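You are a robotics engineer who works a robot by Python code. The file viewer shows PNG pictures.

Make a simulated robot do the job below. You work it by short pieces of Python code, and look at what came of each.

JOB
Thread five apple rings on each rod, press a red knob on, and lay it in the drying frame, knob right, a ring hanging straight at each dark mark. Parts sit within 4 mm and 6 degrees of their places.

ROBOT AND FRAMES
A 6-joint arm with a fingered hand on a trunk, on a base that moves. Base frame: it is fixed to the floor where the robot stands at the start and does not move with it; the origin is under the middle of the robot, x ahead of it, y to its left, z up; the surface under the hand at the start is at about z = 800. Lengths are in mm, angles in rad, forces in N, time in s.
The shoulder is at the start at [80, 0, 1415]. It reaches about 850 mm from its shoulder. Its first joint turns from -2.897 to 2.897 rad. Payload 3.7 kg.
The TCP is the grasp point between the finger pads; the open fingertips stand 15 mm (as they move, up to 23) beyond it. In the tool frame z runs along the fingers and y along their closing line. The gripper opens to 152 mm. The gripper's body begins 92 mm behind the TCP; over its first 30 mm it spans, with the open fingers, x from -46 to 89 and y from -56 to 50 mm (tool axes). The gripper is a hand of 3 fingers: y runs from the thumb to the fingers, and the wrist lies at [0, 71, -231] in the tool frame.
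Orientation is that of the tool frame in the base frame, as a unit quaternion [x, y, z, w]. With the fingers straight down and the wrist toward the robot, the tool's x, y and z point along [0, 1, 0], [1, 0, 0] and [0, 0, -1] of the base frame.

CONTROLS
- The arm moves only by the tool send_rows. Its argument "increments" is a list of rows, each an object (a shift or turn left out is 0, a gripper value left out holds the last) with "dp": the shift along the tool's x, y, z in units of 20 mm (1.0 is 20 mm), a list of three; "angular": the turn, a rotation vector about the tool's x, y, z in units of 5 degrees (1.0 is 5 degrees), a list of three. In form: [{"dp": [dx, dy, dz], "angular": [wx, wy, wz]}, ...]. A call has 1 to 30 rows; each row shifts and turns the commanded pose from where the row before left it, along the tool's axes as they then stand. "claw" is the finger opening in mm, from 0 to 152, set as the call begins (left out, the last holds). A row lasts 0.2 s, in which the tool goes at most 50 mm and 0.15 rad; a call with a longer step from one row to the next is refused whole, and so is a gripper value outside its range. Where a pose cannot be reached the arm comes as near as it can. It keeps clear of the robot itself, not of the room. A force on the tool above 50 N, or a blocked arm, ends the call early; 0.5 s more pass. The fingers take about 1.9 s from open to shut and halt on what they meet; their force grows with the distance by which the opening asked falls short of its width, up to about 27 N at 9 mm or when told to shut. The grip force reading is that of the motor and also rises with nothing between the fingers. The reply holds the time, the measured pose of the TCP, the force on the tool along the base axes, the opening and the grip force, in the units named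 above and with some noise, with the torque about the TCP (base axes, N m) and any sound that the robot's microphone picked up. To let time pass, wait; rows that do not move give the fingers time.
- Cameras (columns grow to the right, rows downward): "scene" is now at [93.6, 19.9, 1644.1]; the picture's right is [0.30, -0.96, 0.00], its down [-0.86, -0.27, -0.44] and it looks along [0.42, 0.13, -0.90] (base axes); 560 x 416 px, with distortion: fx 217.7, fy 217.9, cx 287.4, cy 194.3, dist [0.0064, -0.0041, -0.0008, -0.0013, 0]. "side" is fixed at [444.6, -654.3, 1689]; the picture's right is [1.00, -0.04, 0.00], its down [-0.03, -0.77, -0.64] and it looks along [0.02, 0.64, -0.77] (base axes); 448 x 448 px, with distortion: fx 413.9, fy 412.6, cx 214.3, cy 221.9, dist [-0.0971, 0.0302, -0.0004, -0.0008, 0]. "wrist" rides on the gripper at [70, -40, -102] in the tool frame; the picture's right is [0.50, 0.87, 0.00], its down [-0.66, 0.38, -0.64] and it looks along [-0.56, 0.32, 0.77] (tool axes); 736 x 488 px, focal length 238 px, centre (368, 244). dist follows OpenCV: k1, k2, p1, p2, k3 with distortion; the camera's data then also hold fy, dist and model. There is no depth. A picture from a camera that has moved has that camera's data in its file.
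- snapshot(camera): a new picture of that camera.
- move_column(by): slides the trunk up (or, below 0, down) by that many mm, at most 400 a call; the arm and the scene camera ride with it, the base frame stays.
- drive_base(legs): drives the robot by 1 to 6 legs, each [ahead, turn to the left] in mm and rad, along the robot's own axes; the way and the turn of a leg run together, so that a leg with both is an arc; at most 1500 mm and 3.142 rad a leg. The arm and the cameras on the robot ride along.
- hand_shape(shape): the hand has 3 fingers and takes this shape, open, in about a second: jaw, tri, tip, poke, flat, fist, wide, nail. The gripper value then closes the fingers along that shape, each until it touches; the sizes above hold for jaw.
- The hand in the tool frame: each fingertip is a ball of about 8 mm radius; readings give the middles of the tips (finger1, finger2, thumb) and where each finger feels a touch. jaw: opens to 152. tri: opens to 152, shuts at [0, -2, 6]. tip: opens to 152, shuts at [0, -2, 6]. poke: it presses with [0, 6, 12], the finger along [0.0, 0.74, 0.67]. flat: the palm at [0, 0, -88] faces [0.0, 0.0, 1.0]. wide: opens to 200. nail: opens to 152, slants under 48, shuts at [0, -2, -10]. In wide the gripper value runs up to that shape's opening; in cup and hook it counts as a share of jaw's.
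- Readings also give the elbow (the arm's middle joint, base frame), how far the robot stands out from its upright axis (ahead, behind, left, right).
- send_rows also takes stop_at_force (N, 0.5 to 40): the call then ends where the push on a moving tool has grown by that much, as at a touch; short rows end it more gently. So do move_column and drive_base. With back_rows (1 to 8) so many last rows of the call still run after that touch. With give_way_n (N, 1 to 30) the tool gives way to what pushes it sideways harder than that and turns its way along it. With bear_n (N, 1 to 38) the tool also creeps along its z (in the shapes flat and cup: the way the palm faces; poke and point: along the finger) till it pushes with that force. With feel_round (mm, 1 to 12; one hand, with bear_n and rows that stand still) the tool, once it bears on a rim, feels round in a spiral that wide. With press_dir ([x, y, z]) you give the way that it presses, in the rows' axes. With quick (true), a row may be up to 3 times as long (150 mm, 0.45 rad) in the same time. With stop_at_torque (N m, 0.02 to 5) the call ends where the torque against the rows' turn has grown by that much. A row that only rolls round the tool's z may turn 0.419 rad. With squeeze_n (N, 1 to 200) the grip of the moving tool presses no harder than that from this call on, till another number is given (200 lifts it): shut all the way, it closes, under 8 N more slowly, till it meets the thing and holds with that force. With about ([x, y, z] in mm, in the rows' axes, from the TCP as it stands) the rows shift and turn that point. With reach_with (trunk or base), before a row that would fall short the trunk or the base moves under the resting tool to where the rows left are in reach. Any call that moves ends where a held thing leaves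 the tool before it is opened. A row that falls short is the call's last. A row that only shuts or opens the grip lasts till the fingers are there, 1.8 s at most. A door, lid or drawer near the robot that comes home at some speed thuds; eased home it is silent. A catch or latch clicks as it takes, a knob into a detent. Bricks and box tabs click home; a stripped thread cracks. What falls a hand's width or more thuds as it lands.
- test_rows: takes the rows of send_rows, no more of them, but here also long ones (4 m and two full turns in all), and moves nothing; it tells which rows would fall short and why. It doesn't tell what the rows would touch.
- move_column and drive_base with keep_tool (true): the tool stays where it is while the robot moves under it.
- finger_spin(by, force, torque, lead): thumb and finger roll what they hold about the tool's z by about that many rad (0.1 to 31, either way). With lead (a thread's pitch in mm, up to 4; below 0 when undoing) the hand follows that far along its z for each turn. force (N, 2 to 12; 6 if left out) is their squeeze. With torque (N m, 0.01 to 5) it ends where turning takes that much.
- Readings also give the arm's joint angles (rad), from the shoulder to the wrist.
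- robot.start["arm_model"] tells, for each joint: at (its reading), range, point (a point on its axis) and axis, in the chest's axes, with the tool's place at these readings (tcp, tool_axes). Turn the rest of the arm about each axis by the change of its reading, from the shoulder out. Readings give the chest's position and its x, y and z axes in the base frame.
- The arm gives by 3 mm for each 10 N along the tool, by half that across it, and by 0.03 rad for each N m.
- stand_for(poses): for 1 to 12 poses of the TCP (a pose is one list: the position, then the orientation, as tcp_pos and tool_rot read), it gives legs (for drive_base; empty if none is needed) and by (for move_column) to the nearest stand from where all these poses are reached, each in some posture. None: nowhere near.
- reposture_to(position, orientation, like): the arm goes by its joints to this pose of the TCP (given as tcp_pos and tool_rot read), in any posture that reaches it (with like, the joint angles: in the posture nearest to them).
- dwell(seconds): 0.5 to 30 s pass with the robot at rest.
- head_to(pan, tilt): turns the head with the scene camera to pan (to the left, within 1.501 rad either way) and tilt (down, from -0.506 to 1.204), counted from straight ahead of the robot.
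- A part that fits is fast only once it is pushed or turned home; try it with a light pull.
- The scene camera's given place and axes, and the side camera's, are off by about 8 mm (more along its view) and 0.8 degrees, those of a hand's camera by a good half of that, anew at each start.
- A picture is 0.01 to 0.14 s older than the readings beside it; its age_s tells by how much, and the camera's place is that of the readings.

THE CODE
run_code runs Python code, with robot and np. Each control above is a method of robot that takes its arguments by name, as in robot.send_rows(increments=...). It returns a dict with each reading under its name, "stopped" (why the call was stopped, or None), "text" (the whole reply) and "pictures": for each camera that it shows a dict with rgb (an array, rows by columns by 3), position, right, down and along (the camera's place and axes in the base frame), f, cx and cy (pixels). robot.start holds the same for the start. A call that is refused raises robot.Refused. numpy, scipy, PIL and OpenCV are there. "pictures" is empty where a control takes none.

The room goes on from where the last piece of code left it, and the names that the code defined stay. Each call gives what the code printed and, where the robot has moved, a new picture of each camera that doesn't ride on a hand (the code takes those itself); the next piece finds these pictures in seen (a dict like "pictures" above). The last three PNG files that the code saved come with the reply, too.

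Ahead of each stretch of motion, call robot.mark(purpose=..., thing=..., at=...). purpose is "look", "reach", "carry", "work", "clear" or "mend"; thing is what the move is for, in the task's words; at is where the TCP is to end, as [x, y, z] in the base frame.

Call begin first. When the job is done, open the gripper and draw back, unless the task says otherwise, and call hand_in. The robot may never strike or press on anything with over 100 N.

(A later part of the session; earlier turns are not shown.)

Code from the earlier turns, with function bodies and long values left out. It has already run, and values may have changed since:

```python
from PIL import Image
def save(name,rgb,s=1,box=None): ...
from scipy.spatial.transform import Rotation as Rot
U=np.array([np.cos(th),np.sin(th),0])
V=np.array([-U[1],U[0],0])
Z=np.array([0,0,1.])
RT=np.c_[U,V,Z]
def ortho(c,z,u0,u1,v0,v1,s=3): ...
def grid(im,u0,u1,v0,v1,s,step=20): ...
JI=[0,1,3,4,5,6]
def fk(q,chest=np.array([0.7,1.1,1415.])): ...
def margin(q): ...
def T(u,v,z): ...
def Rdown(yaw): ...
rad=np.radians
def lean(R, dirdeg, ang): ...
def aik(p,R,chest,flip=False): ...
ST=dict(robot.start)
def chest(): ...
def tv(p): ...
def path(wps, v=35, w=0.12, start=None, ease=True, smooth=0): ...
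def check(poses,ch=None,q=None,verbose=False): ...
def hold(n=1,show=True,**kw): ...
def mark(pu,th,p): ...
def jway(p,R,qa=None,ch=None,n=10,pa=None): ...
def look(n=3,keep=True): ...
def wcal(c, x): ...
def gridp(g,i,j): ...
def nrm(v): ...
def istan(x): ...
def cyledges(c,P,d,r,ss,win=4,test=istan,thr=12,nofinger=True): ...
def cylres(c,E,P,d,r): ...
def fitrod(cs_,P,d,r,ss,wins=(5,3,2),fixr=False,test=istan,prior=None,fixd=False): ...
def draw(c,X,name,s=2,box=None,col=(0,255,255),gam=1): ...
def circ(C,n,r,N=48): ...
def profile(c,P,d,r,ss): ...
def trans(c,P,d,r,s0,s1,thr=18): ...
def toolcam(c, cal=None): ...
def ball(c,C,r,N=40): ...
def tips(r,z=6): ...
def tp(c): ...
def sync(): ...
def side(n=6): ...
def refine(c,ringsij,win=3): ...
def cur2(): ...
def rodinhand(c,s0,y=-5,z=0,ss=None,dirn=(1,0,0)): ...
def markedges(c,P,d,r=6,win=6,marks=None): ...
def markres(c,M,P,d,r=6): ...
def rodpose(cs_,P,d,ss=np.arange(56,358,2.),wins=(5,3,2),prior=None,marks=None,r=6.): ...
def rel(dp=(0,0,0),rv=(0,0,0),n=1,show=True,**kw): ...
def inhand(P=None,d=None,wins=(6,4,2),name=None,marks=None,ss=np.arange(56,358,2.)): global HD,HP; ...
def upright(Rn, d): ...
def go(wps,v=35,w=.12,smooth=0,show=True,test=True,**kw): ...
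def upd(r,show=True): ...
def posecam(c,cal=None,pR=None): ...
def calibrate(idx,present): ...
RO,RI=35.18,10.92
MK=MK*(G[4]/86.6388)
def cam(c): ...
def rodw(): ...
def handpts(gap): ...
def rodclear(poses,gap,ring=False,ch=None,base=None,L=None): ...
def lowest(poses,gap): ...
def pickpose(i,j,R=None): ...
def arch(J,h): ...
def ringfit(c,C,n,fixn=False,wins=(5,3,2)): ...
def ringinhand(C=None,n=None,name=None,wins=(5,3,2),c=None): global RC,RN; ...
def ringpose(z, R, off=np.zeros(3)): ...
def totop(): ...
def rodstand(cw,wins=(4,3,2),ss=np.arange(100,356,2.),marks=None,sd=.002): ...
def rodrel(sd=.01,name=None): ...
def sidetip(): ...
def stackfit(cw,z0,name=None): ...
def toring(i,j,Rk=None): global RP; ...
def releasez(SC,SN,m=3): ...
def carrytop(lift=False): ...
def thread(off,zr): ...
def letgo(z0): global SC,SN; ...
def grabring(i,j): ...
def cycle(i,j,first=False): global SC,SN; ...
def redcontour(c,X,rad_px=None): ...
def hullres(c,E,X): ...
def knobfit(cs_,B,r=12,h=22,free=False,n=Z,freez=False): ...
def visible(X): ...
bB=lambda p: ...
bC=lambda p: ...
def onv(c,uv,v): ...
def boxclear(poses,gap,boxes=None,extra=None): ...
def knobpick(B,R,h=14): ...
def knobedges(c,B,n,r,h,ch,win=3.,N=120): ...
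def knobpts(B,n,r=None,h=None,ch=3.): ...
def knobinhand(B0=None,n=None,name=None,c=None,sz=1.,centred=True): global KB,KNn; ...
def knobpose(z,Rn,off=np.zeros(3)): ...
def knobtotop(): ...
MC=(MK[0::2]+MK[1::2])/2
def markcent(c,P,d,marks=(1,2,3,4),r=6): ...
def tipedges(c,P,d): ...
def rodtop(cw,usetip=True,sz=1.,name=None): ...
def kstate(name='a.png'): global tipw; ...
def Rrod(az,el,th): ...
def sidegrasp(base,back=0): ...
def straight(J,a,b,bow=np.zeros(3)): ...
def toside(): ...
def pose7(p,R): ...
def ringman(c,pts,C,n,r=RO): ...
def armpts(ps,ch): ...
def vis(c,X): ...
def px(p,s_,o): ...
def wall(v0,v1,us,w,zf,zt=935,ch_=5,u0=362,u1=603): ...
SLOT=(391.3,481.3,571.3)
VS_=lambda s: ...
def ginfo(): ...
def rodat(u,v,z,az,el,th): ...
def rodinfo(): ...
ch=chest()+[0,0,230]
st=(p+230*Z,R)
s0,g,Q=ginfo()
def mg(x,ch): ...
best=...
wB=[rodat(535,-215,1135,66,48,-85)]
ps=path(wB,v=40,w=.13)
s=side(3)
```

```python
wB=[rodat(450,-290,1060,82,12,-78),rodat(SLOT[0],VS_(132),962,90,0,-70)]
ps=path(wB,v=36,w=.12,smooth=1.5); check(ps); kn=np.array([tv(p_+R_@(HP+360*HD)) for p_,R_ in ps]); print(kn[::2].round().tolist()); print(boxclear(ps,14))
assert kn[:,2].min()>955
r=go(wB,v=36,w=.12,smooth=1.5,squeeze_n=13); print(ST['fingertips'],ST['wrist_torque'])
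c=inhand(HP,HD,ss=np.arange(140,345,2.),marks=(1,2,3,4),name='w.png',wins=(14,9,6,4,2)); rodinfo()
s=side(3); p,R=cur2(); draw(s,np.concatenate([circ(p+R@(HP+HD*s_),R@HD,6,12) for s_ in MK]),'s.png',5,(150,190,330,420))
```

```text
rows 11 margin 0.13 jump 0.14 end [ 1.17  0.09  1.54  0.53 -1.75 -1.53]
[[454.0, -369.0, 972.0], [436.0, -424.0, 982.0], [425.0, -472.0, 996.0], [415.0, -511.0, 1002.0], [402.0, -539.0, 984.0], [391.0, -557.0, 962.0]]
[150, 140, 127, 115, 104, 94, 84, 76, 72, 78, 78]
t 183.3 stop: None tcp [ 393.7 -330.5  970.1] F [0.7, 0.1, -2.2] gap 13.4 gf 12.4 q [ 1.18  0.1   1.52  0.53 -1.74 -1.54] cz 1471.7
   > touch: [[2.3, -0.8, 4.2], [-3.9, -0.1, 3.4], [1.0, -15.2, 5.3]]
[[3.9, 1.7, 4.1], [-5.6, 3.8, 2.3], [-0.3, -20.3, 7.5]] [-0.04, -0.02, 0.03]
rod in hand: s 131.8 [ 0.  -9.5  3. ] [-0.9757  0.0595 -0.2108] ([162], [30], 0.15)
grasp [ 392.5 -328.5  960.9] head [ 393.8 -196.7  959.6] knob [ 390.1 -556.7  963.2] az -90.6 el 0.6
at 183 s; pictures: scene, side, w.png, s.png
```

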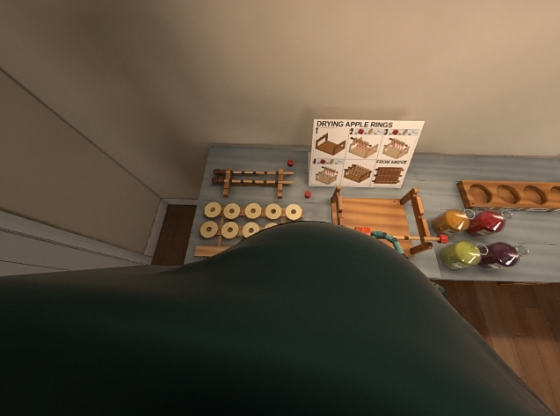

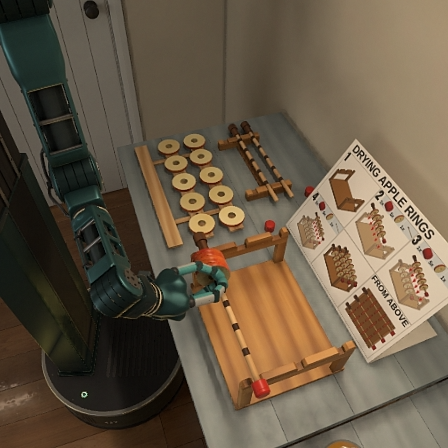

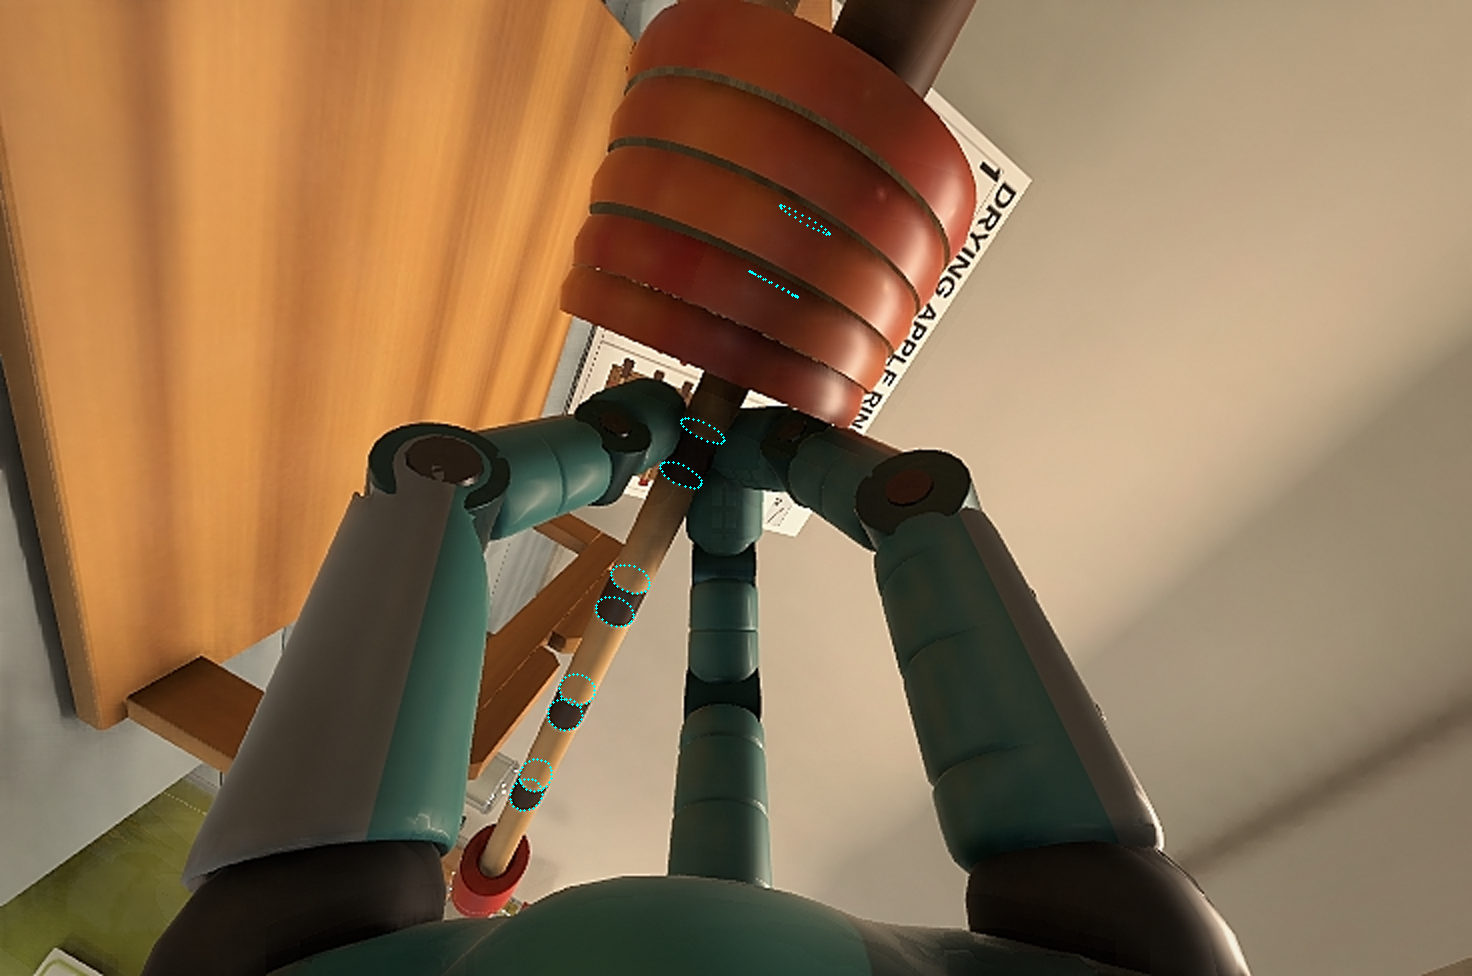

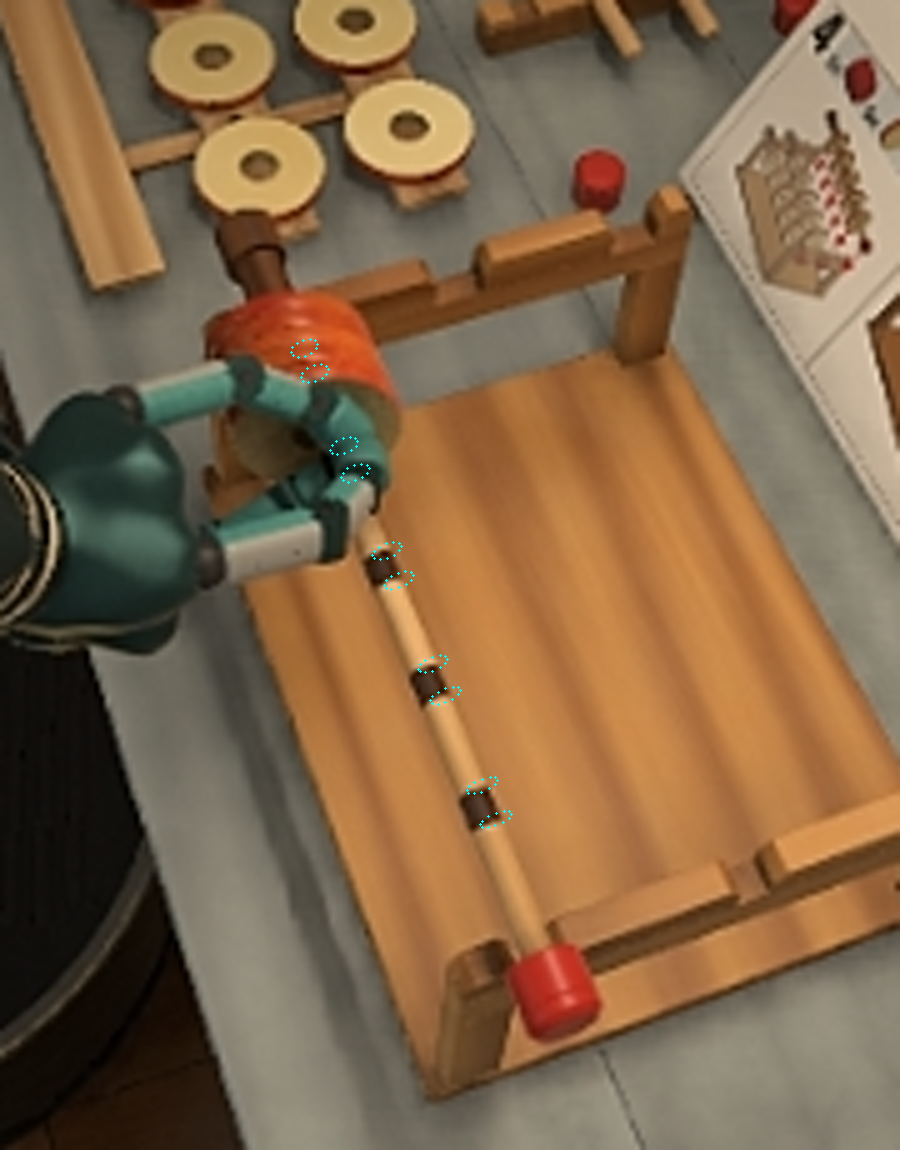

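```python
s=side(8); p,R=cur2(); Pw=p+R@HP; Dw=R@HD
E=markcent(s,Pw,Dw,marks=(2,3,4)); 
for m in (2,3,4):
    e=E[np.abs(E[:,2]-MC[m])<1]; print(m,len(e),tv(Pw+Dw*MC[m]))
im=ortho(s,961,360,420,-600,-180,4); Image.fromarray(grid(im,360,420,-600,-180,4,10)).save('o.png')
X=np.r_[wall(-225,-237.5,(393,483,573),21,914,u0=364,u1=602),wall(-527.5,-540,(393,483,573),13,918,u0=364,u1=602)]
draw(cam(c),X,'w.png',5,(40,240,330,470))
```

```text
2 3 [ 391.9 -382.   961.4]
3 3 [ 391.4 -434.4  962. ]
4 4 [ 390.8 -486.8  962.5]
at 183 s; pictures: o.png, w.png
```

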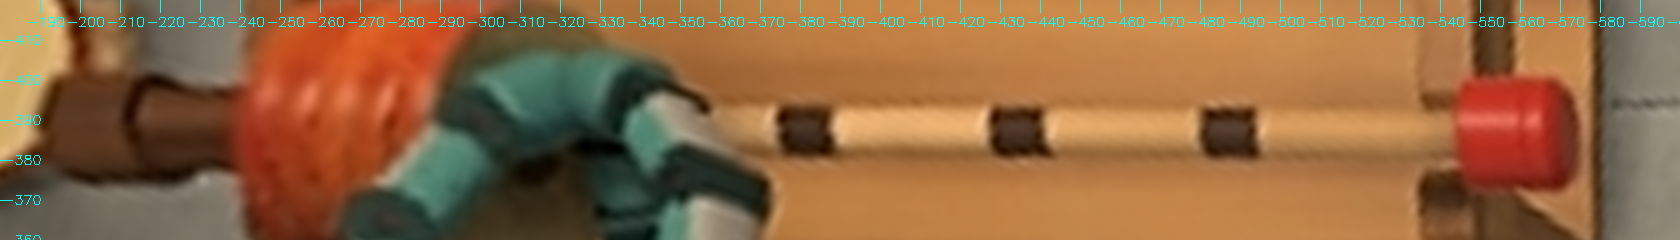

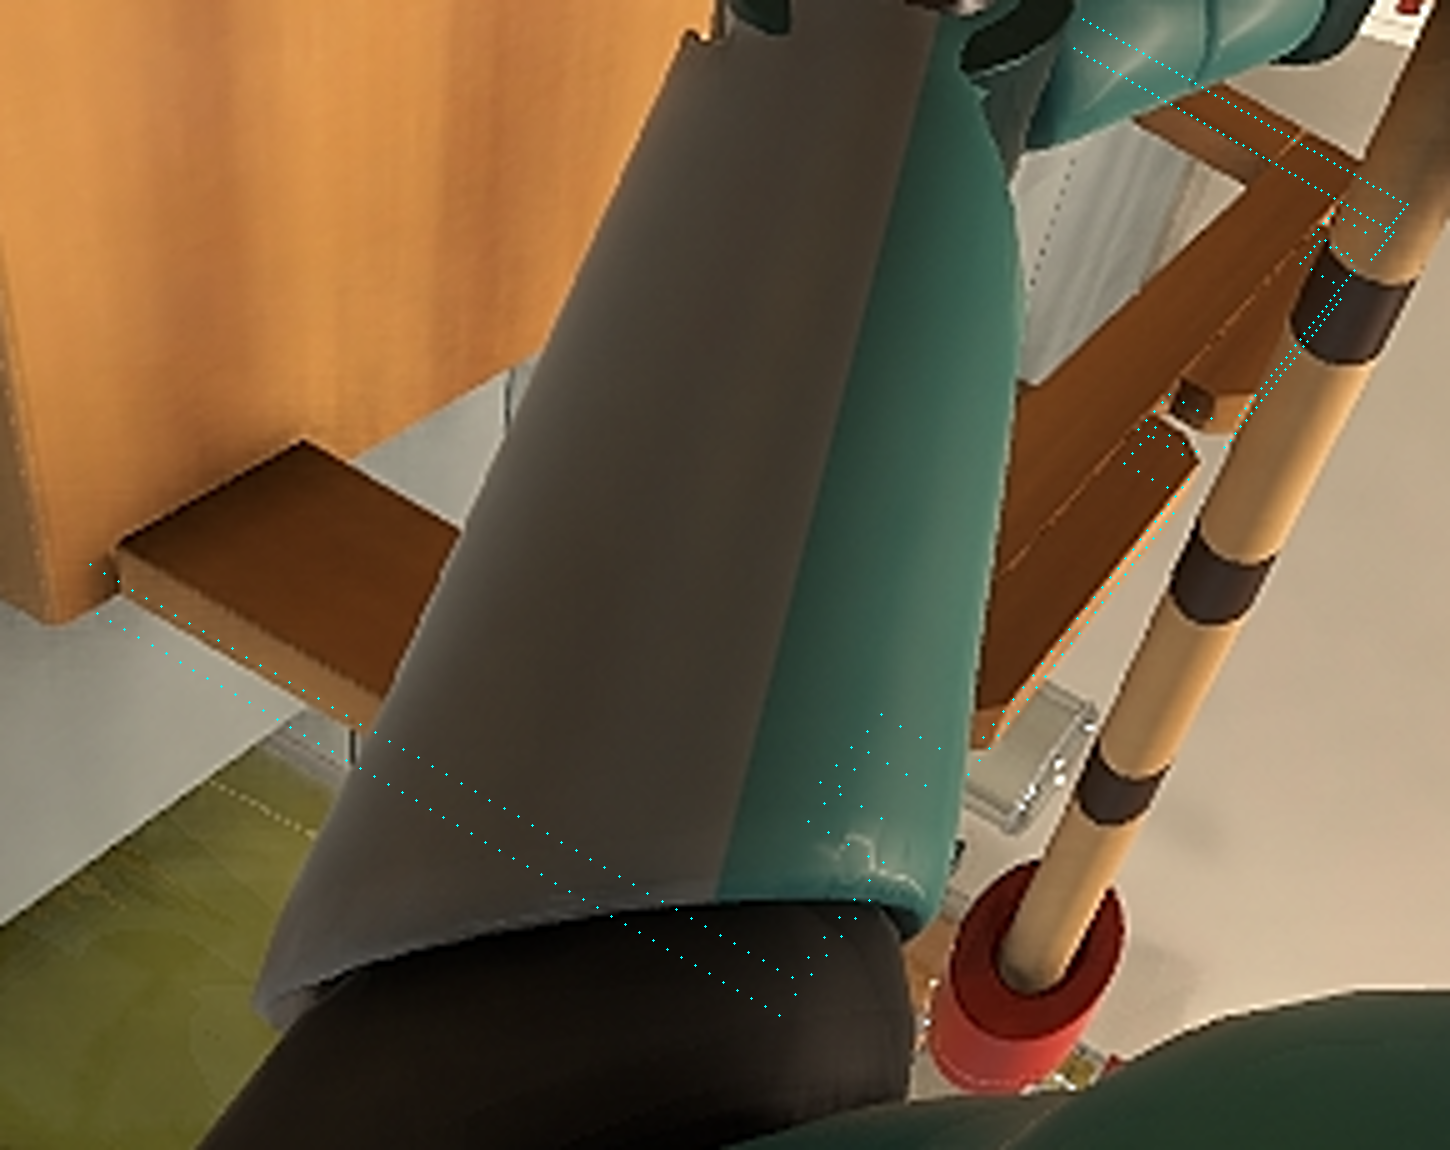

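```python
p,R=cur2(); r=go([(p+3.7*U-21*Z-0.5*V,R)],v=10,stop_at_force=3)
c=inhand(HP,HD,ss=np.arange(140,345,2.),marks=(1,2,3,4),wins=(6,4,2)); rodinfo()
s=side(6)
im=ortho(s,937,355,425,-600,-180,4); Image.fromarray(grid(im,355,425,-600,-180,4,10)).save('o.png')
save('s.png',s['rgb'],6,(170,225,300,420))
draw(cam(c),X,'w.png',2)
```

```text
t 184.7 stop: None tcp [ 398.2 -329.5  949.1] F [0.4, 0.3, -1.5] gap 13.4 gf 12.4 q [ 1.16  0.11  1.44  0.52 -1.67 -1.56] cz 1471.7
   > touch: [[1.9, -1.1, 4.6], [-3.6, 0.0, 2.9], [1.5, -15.2, 5.8]]
rod in hand: s 132.3 [ 0.  -9.6  2.4] [-0.9739  0.0583 -0.2195] ([154], [30], 0.19)
grasp [ 396.7 -328.7  940.3] head [ 399.5 -196.5  938.5] knob [ 392.  -556.4  943.4] az -91.2 el 0.8
at 185 s; pictures: scene, side, o.png, s.png, w.png
```

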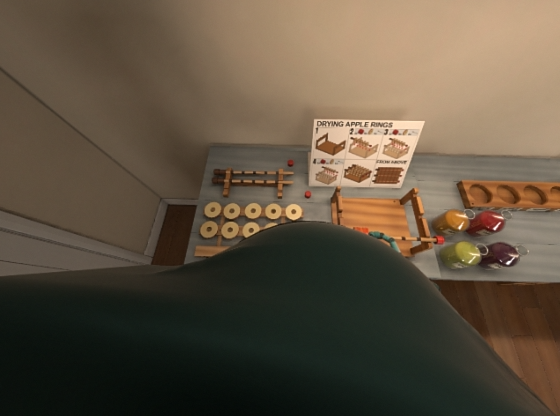

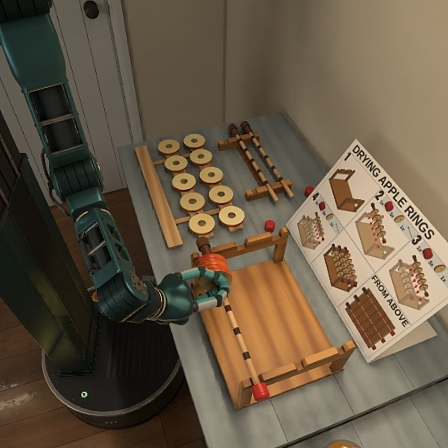

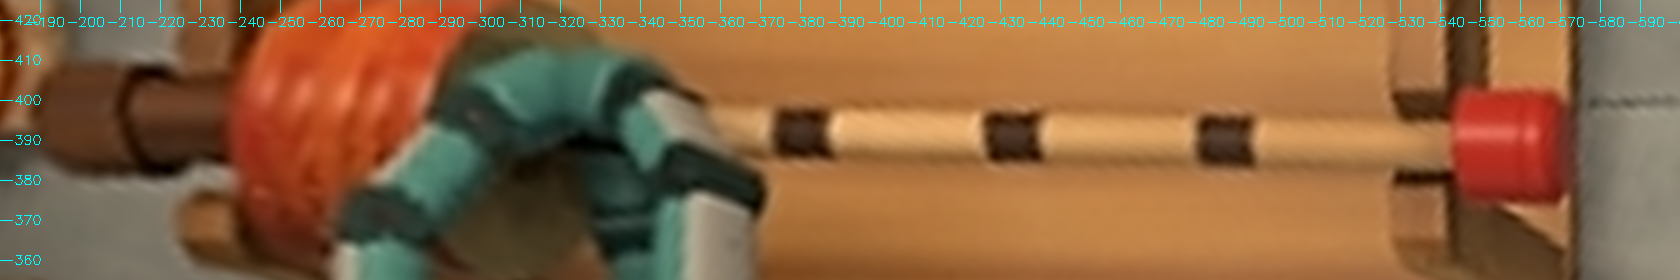

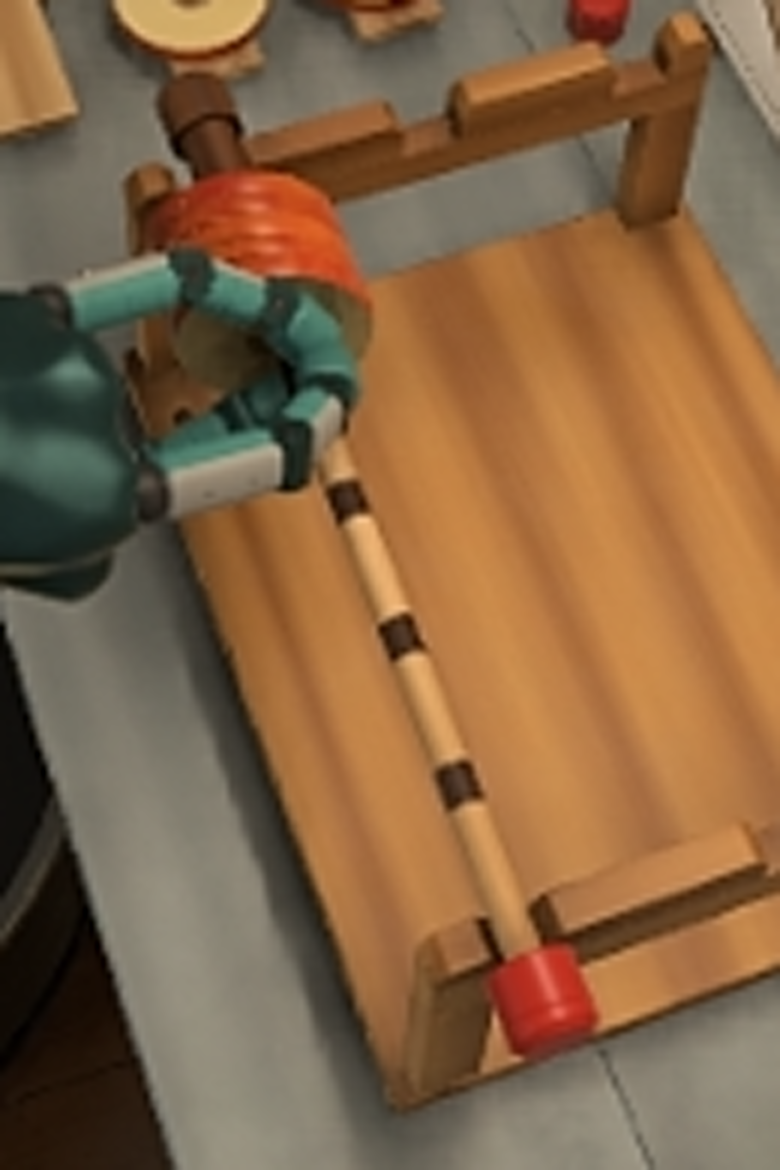

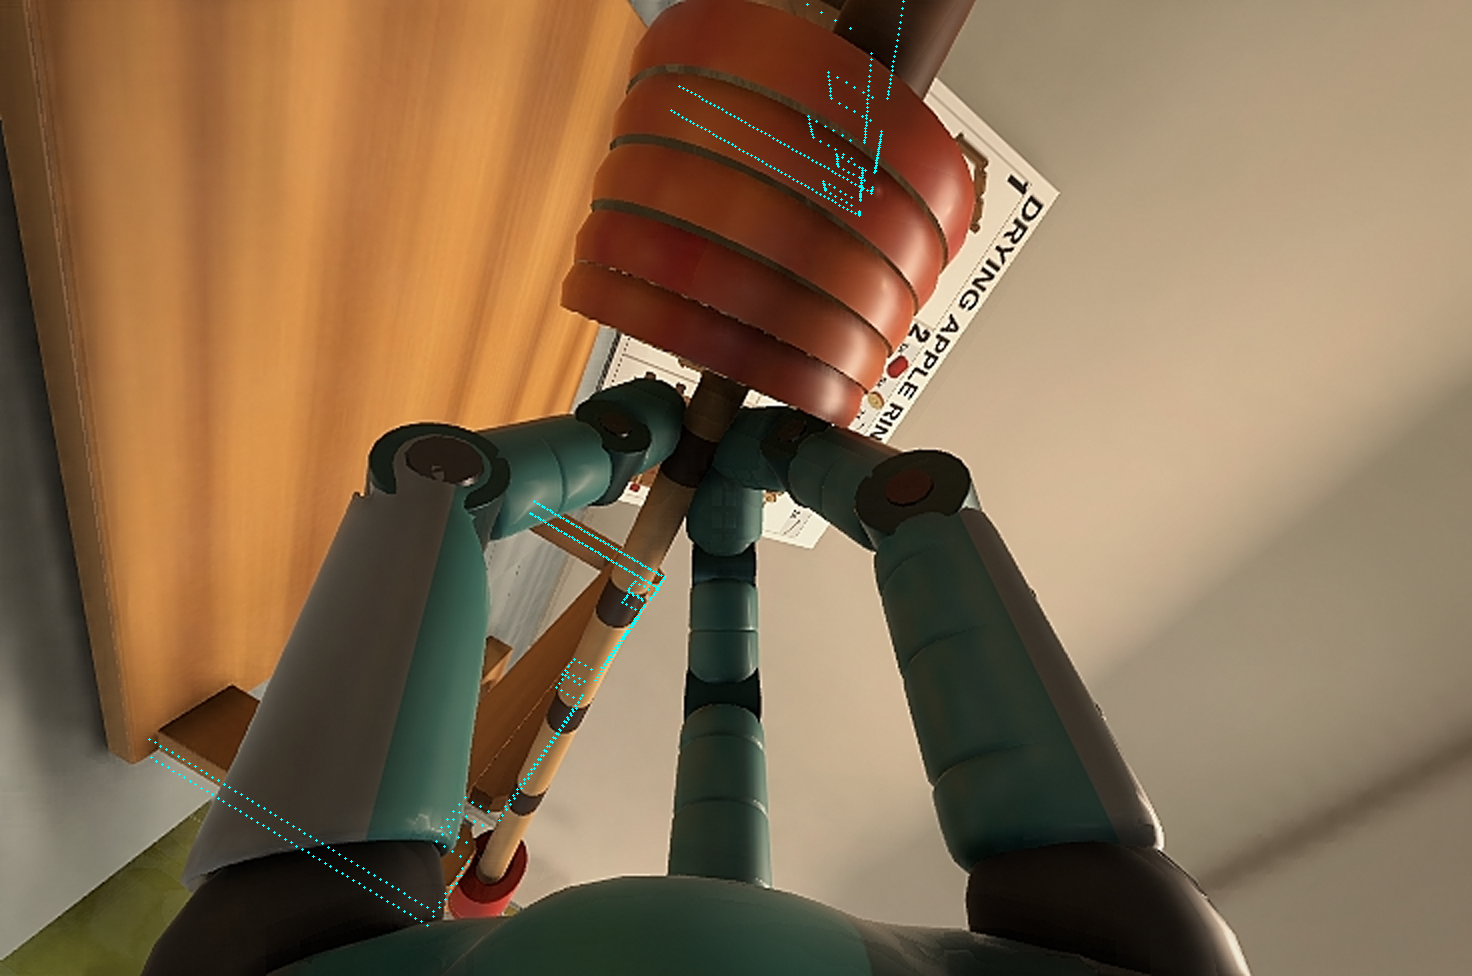

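```python
p,R=cur2(); Qz=Rot.from_rotvec(Z*rad(.95)).as_matrix(); Qy=Rot.from_rotvec(U*rad(.8)).as_matrix()
print((Qy@Qz@R@HD)@RT)
r=go([(p-2.6*U-3*Z,Qy@Qz@R),(p-2.6*U-18*Z,Qy@Qz@R)],v=6,stop_at_force=3)
c=inhand(HP,HD,ss=np.arange(140,345,2.),marks=(1,2,3,4),wins=(6,4,2),name='w.png'); rodinfo()
s=side(6)
im=ortho(s,925,355,425,-600,-180,4); Image.fromarray(grid(im,355,425,-600,-180,4,10)).save('o.png')
save('s.png',s['rgb'],6,(170,225,300,420))
```

```text
[-4.41070012e-03 -9.99990123e-01 -5.47084650e-04]
t 186.4 stop: stopped in row 5: the force on the tool changed by as much as was asked; the commanded pose now lies on the row's line, as far along as the tool got tcp [ 397.5 -331.5  935.4] F [0.0, 0.8, 0.6] gap 13.4 gf 12.8 q [ 1.17  0.13  1.34  0.52 -1.63 -1.61] cz 1471.7
   > touch: [[2.0, -0.9, 4.1], [-2.7, -0.7, 3.1], [1.0, -15.2, 4.5]]
   > stopped in row 5: the force on the tool changed by as much as was asked; the commanded pose now lies on the row's line, as far along as the tool got
rod in hand: s 132.7 [ 0.  -9.6  2. ] [-0.9761  0.0604 -0.2086] ([150], [30], 0.11)
grasp [ 395.4 -329.8  925.5] head [ 394.8 -197.1  925.7] knob [ 396.4 -557.1  925.2] az -89.7 el -0.1
at 186 s; pictures: scene, side, w.png, o.png, s.png
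```

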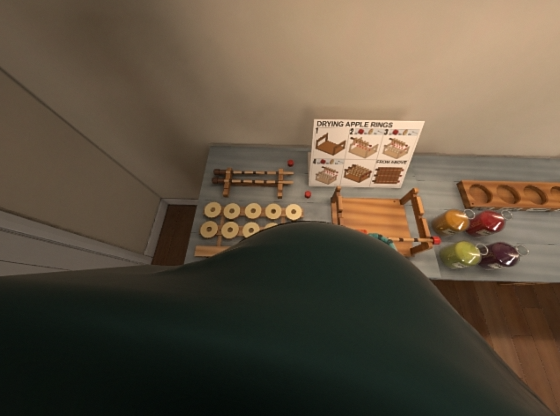

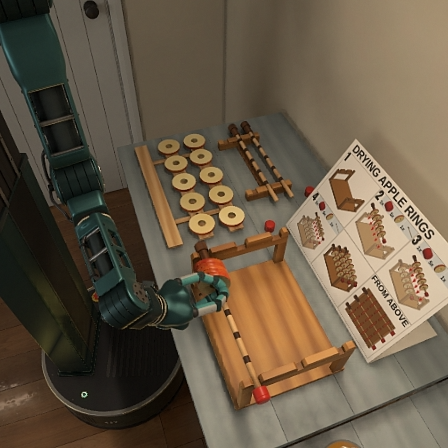

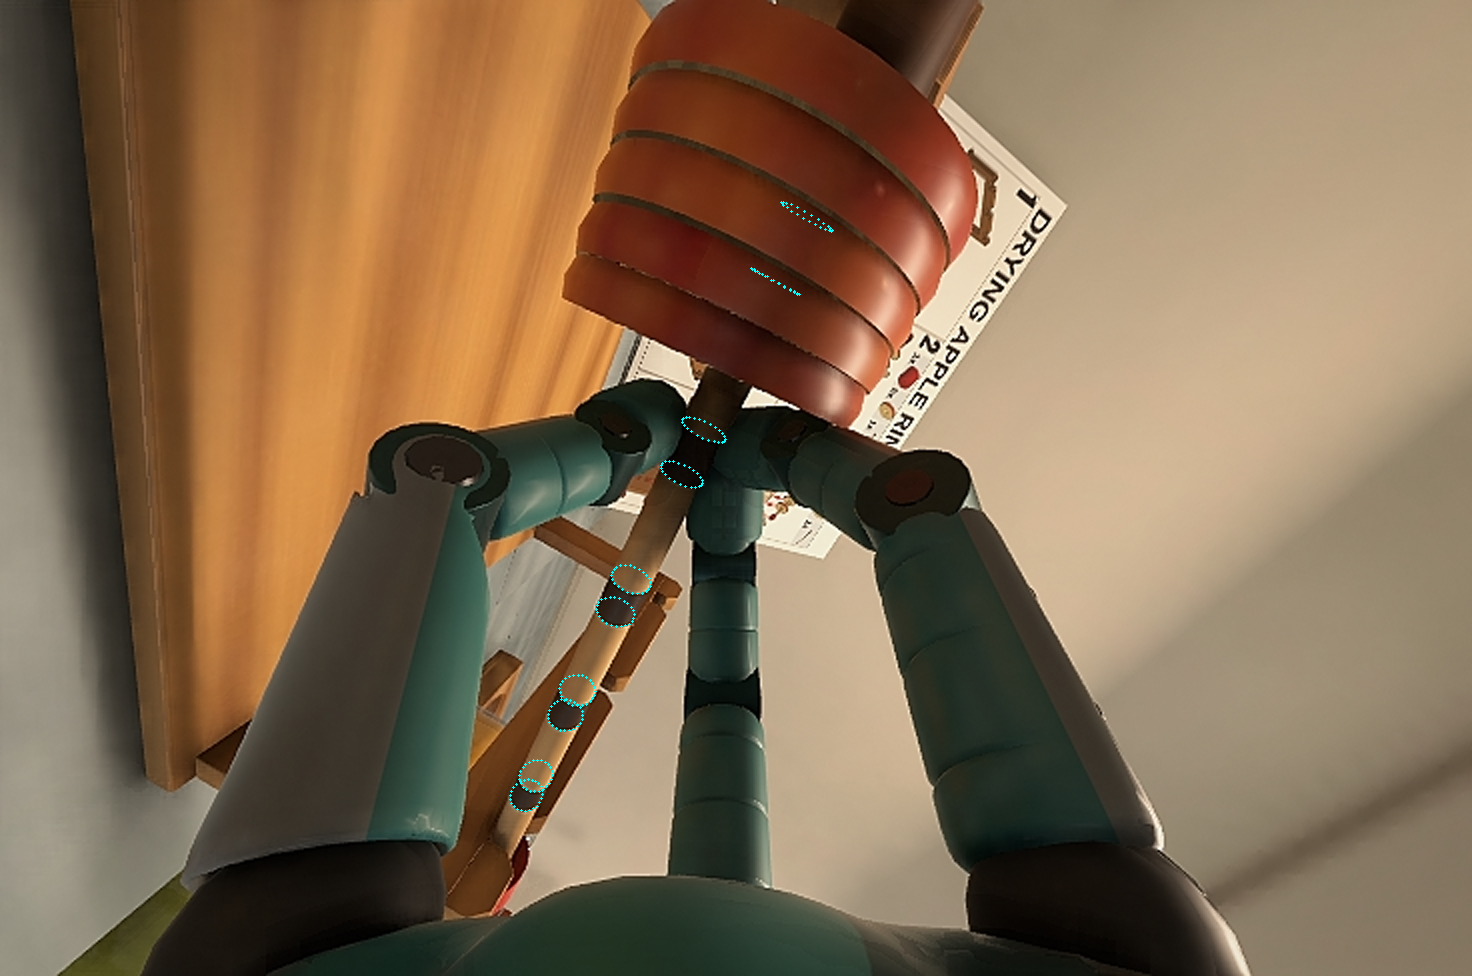

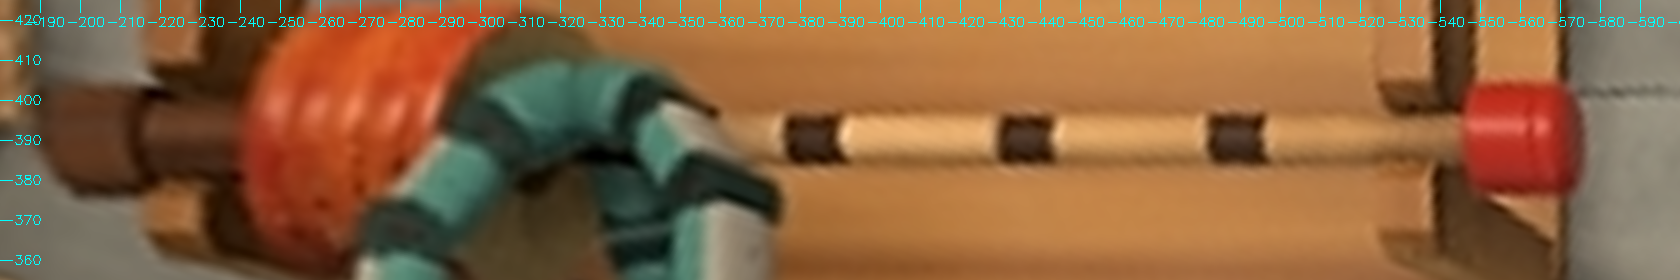

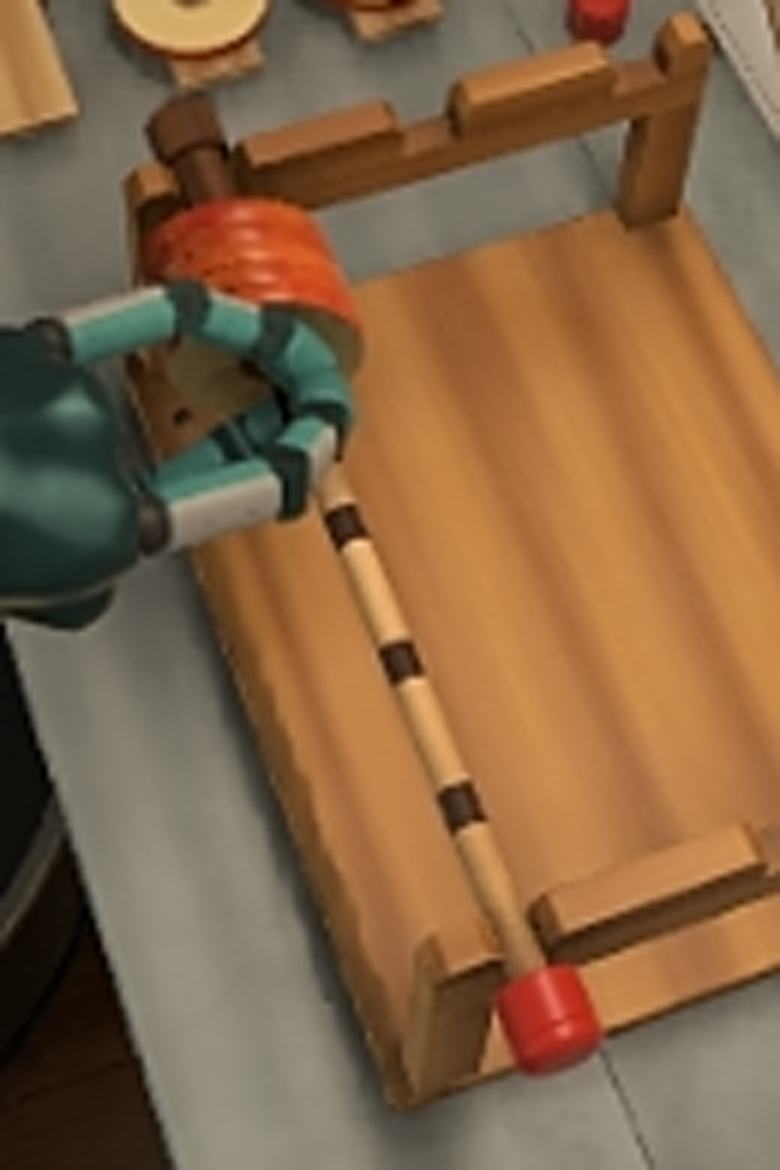

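```python
AX=[T(395.2,-197.3,925.3)]; LAM=34.; PHI=22.
def gripat(C,yaw=0.,roll=0.,off=1.5,lam=None,phi=None,yc=22.5):
    # TCP pose that puts finger1 and finger2 on the rim of a hanging ring with middle C; yaw: of its axis from -V (ccw)
    lam=LAM if lam is None else lam; phi=PHI if phi is None else phi
    Qz=Rot.from_rotvec(Z*rad(yaw)).as_matrix(); Qr=Rot.from_rotvec(V*rad(roll)).as_matrix(); Q=Qz@Qr
    R=Q@lean(Rdown(rad(90)),90,lam); M=C+Q@(42.2*np.sin(rad(phi))*Z-off*V)
    return M-R@np.array([0,yc,6.]),R
p,R=cur2(); mark('clear','rod with rings',p-45*R[:,2])
r=upd(robot.send_rows(increments=[{'dp':[-2/20,-2.5/20,0]},{'dp':[-9/20,-1.5/20,-1/20]}],claw=32,squeeze_n=200))
c=inhand(HP+np.array([11,4,1]),HD,ss=np.arange(150,330,2.),marks=(2,3,4),wins=(6,4,2),name='w.png'); rodinfo(); print(ST['fingertips'])
```

```text
t 187.3 stop: None tcp [ 396.1 -340.6  931.1] F [1.4, 1.7, 2.7] gap 24.7 gf 0.0 q [ 1.17  0.17  1.27  0.52 -1.61 -1.64] cz 1471.9
   > touch: [[11.1, -0.3, 4.6], [-11.6, 1.1, 0.6], -]
rod in hand: s 144.2 [ 0.  -4.4  1.5] [-0.9759  0.0614 -0.2095] ([138], [30], 0.1)
grasp [ 394.6 -340.   926.8] head [ 393.6 -195.8  926.9] knob [ 396.2 -555.8  926.6] az -89.6 el -0.0
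[[11.1, 7.0, 5.3], [-11.7, 6.9, 2.1], [0.6, -25.2, 5.4]]
at 188 s; pictures: scene, side, w.png
```

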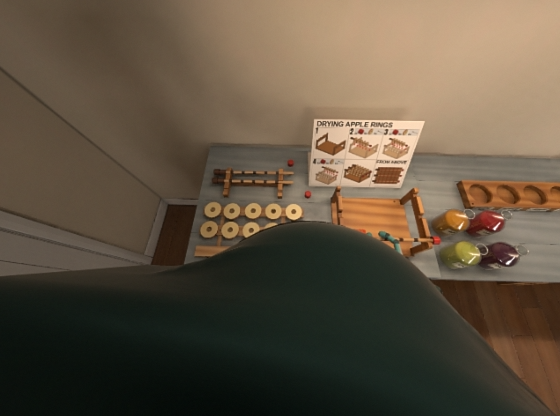

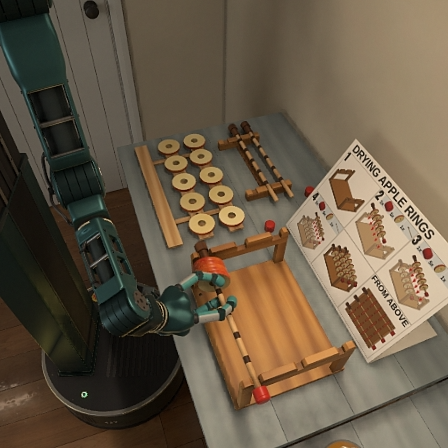

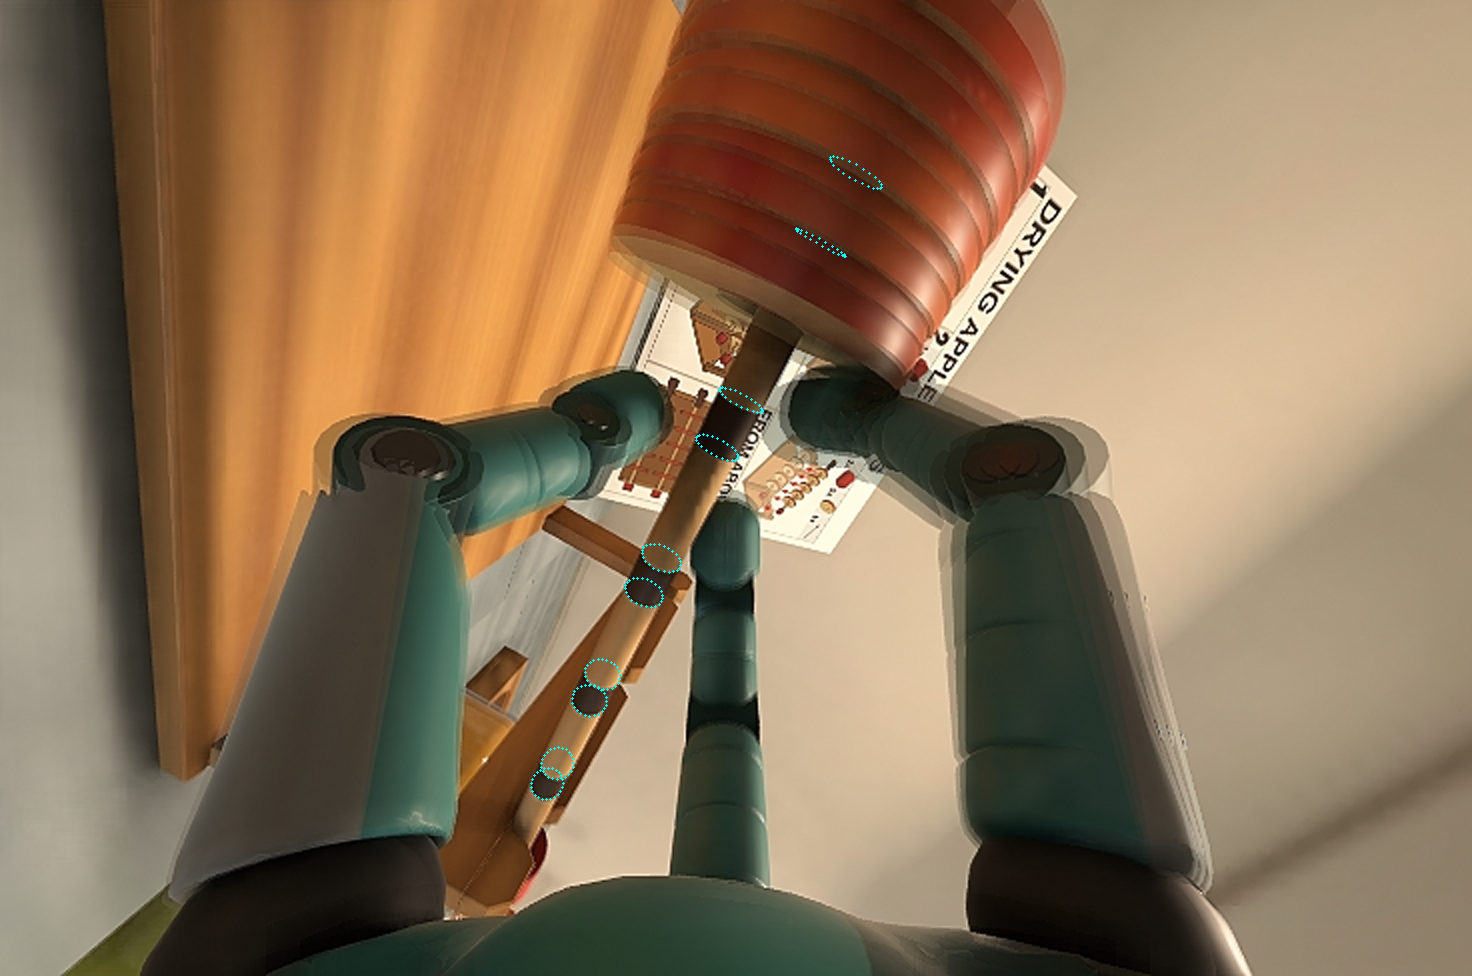

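```python
r=rel((-10,-1.5,-30),n=2)
p,R=cur2(); C5=AX[0]-V*104-4.9*Z; g5=gripat(C5,0); pre=(g5[0]+42*Z-6*V,g5[1])
w1=(p-22*R[:,2]+25*Z,R)
W=[w1]+arch(jway(*pre,qa=aik(*w1,chest()),pa=w1,n=8),18)
ps=path(W,v=40,w=.14,smooth=1.2); check(ps)
def ringclear(ps,gap,rings=(),rods=()):
    hp,hr=handpts(gap); out=[]
    for p_,R_ in ps:
        X=p_+hp@R_.T; m=1e9
        for C in rings:
            d=X-C; ax=np.abs(d@V); ra=np.hypot(d@U,d[:,2]); m=min(m,(np.hypot(np.clip(ax-4.5,0,None),np.clip(ra-RO,0,None))-hr).min())
        for A in rods:
            d=X-A; s_=-(d@V); m=min(m,(np.hypot(np.hypot(d@U,d[:,2]),np.clip(-s_,0,None)+np.clip(s_-372,0,None))-6-hr).min())
        out.append(int(np.floor(m)))
    return out
BOX={'Lwall':[(364,-238,800),(604,-224,937)],'Rwall':[(364,-541,800),(604,-526,937)]}
stack=[AX[0]-V*s_-4.9*Z for s_ in (60,70,80,90,100,108)]
print(ringclear(ps,84,stack,AX)); print(boxclear(ps,84))
```

```text
t 189.2 stop: None tcp [ 368.3 -357.7  935. ] F [0.0, 0.2, 0.5] gap 33.0 gf 0.0 q [ 1.25  0.21  1.24  0.51 -1.65 -1.7 ] cz 1471.1
rows 19 margin 0.24 jump 0.11 end [ 0.07 -0.17  1.94 -1.21 -1.29 -1.88]
[21, 22, 12, -2, -10, -10, -8, -8, -6, -4, -2, -4, -7, -10, -8, -8, 2, 18, 25]
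[80, 73, 59, 41, 29, 20, 16, 15, 17, 22, 27, 32, 36, 39, 43, 47, 52, 61, 64]
at 189 s; pictures: scene, side
```

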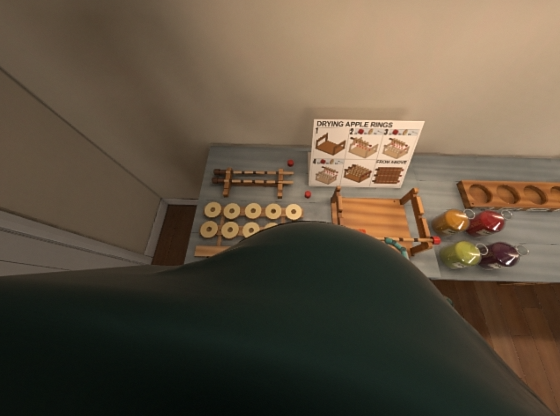

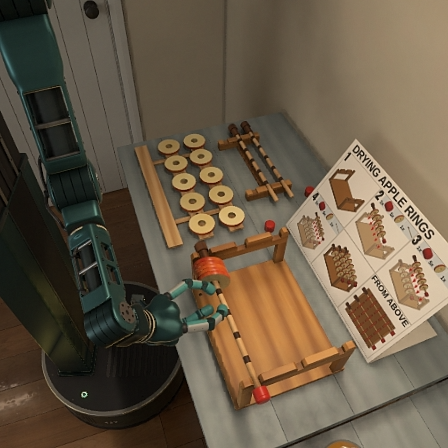

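```python
p,R=cur2(); w1=(p-20*R[:,2]+45*Z,R)
J=straight(jway(*pre,qa=aik(*w1,chest()),pa=w1,n=8),w1[0],pre[0],38*Z)
W=[w1]+J; ps=path(W,v=40,w=.14,smooth=1.2); check(ps); rc=ringclear(ps,84,stack,AX); bc=boxclear(ps,84); print(rc,bc)
assert min(rc)>10 and min(bc)>10
mark('reach','apple ring',g5[0]); r=go(W,v=40,w=.14,smooth=1.2,claw=84)
c=look(); save('w.png',c['rgb'],2)
s=side(6); save('s.png',s['rgb'],6,(170,200,300,420))
```

```text
rows 19 margin -0.06 jump 0.14 end [ 0.07 -0.17  1.94 -1.21 -1.29 -1.88]
[21, 38, 47, 52, 58, 64, 70, 70, 69, 67, 64, 60, 56, 51, 45, 40, 34, 28, 25] [80, 94, 103, 103, 104, 103, 103, 101, 99, 96, 93, 89, 85, 81, 77, 74, 72, 68, 64]
Traceback (most recent call last):
  File "code116", line 6, in <module>
    mark('reach','apple ring',g5[0]); r=go(W,v=40,w=.14,smooth=1.2,claw=84)
                                        ~~^^^^^^^^^^^^^^^^^^^^^^^^^^^^^^^^^
  File "code31", line 6, in go
    if 'fall short' in t: raise RuntimeError(t)
                          ^^^^^^^^^^^^^^^^^^^^^
RuntimeError: would fall short: row 6, 7 (row 6: joint 5 at its end (1 is at the shoulder); short by 9.0 mm and 0.14 rad; another posture of the arm reaches the last pose; with reach_with the robot looks for a place from which the rows are in reach)
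fingertips at the last pose, as now bent (base frame): [[449.0, -198.0, 985.0], [490.0, -186.0, 985.0], [477.0, -221.0, 1005.0]]
at 189 s; pictures: scene, side
```

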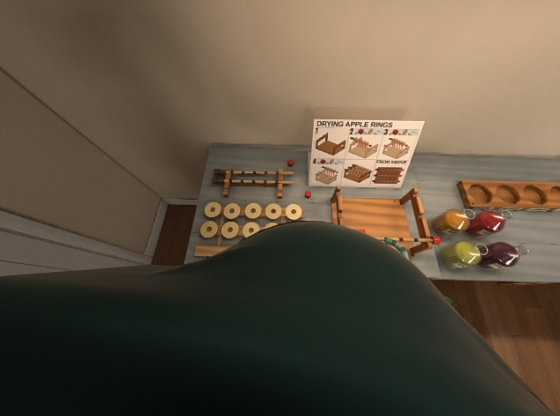

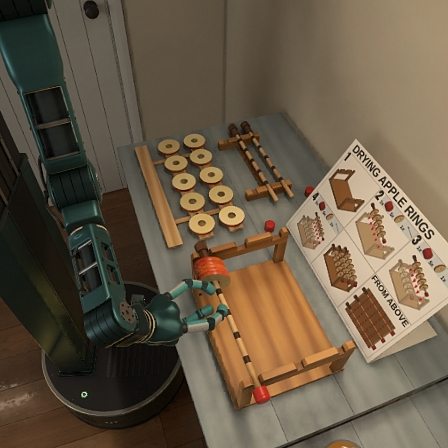

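```python
def jbump(p,R,bump,pa=None,n=10,ch=None):
    ch=chest() if ch is None else ch; pa=pa or cur2(); qa=aik(*pa,ch); qb=aik(p,R,ch); fa=fk(qa,ch); fb=fk(qb,ch); ea=pa[0]-fa[0]; eb=p-fb[0]
    ra=Rot.from_matrix(pa[1]@fa[1].T).as_rotvec(); rb=Rot.from_matrix(R@fb[1].T).as_rotvec(); out=[]
    for s in np.linspace(0,1,n+1)[1:]:
        q=qa+(qb-qa)*s; q[JI]+=np.array(bump)*np.sin(np.pi*s); f=fk(q,ch); out.append((f[0]+ea*(1-s)+eb*s,Rot.from_rotvec(ra*(1-s)+rb*s).as_matrix()@f[1]))
    return out
p,R=cur2(); w1=(p-18*R[:,2]+32*Z,R)
for b in ([0,0,0,0,.15,0],[0,0,0,0,.25,0],[0,-.05,.05,0,.25,0],[0,0,.1,0,.15,0]):
    W=[w1]+jbump(*pre,b,pa=w1); ps=path(W,v=40,w=.14,smooth=1.2); check(ps); print(b,ringclear(ps,84,stack,AX),min(boxclear(ps,84)),[tv(x[0]).round().tolist() for x in ps[::4]])
```

```text
rows 19 margin 0.26 jump 0.11 end [ 0.07 -0.17  1.94 -1.21 -1.29 -1.88]
[0, 0, 0, 0, 0.15, 0] [21, 22, 10, -10, -10, -11, -11, -10, -5, -1, 2, 3, 4, 2, 0, 0, 5, 18, 25] 33 [[361.0, -359.0, 953.0], [371.0, -344.0, 917.0], [376.0, -337.0, 891.0], [380.0, -335.0, 906.0], [389.0, -329.0, 964.0]]
rows 19 margin 0.27 jump 0.12 end [ 0.07 -0.17  1.94 -1.21 -1.29 -1.88]
[0, 0, 0, 0, 0.25, 0] [21, 22, 10, -10, -10, -11, -11, -11, -11, -10, -9, -8, -8, -9, -10, -8, 1, 16, 25] 43 [[361.0, -359.0, 953.0], [373.0, -357.0, 919.0], [386.0, -355.0, 895.0], [394.0, -347.0, 909.0], [395.0, -332.0, 964.0]]
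rows 19 margin 0.27 jump 0.12 end [ 0.07 -0.17  1.94 -1.21 -1.29 -1.88]
[0, -0.05, 0.05, 0, 0.25, 0] [21, 21, 9, -10, -10, -11, -11, -11, -6, -2, 0, 2, 2, 0, -2, -1, 5, 17, 25] 36 [[361.0, -359.0, 953.0], [371.0, -348.0, 917.0], [378.0, -341.0, 893.0], [383.0, -336.0, 909.0], [391.0, -329.0, 964.0]]
rows 19 margin 0.26 jump 0.11 end [ 0.07 -0.17  1.94 -1.21 -1.29 -1.88]
[0, 0, 0.1, 0, 0.15, 0] [21, 25, 16, -1, -10, -10, -11, -11, -11, -11, -11, -11, -10, -10, -9, -2, 7, 19, 25] 46 [[361.0, -359.0, 953.0], [373.0, -356.0, 934.0], [386.0, -356.0, 920.0], [392.0, -348.0, 935.0], [394.0, -332.0, 974.0]]
at 189 s; pictures: none, as the robot has not moved
```

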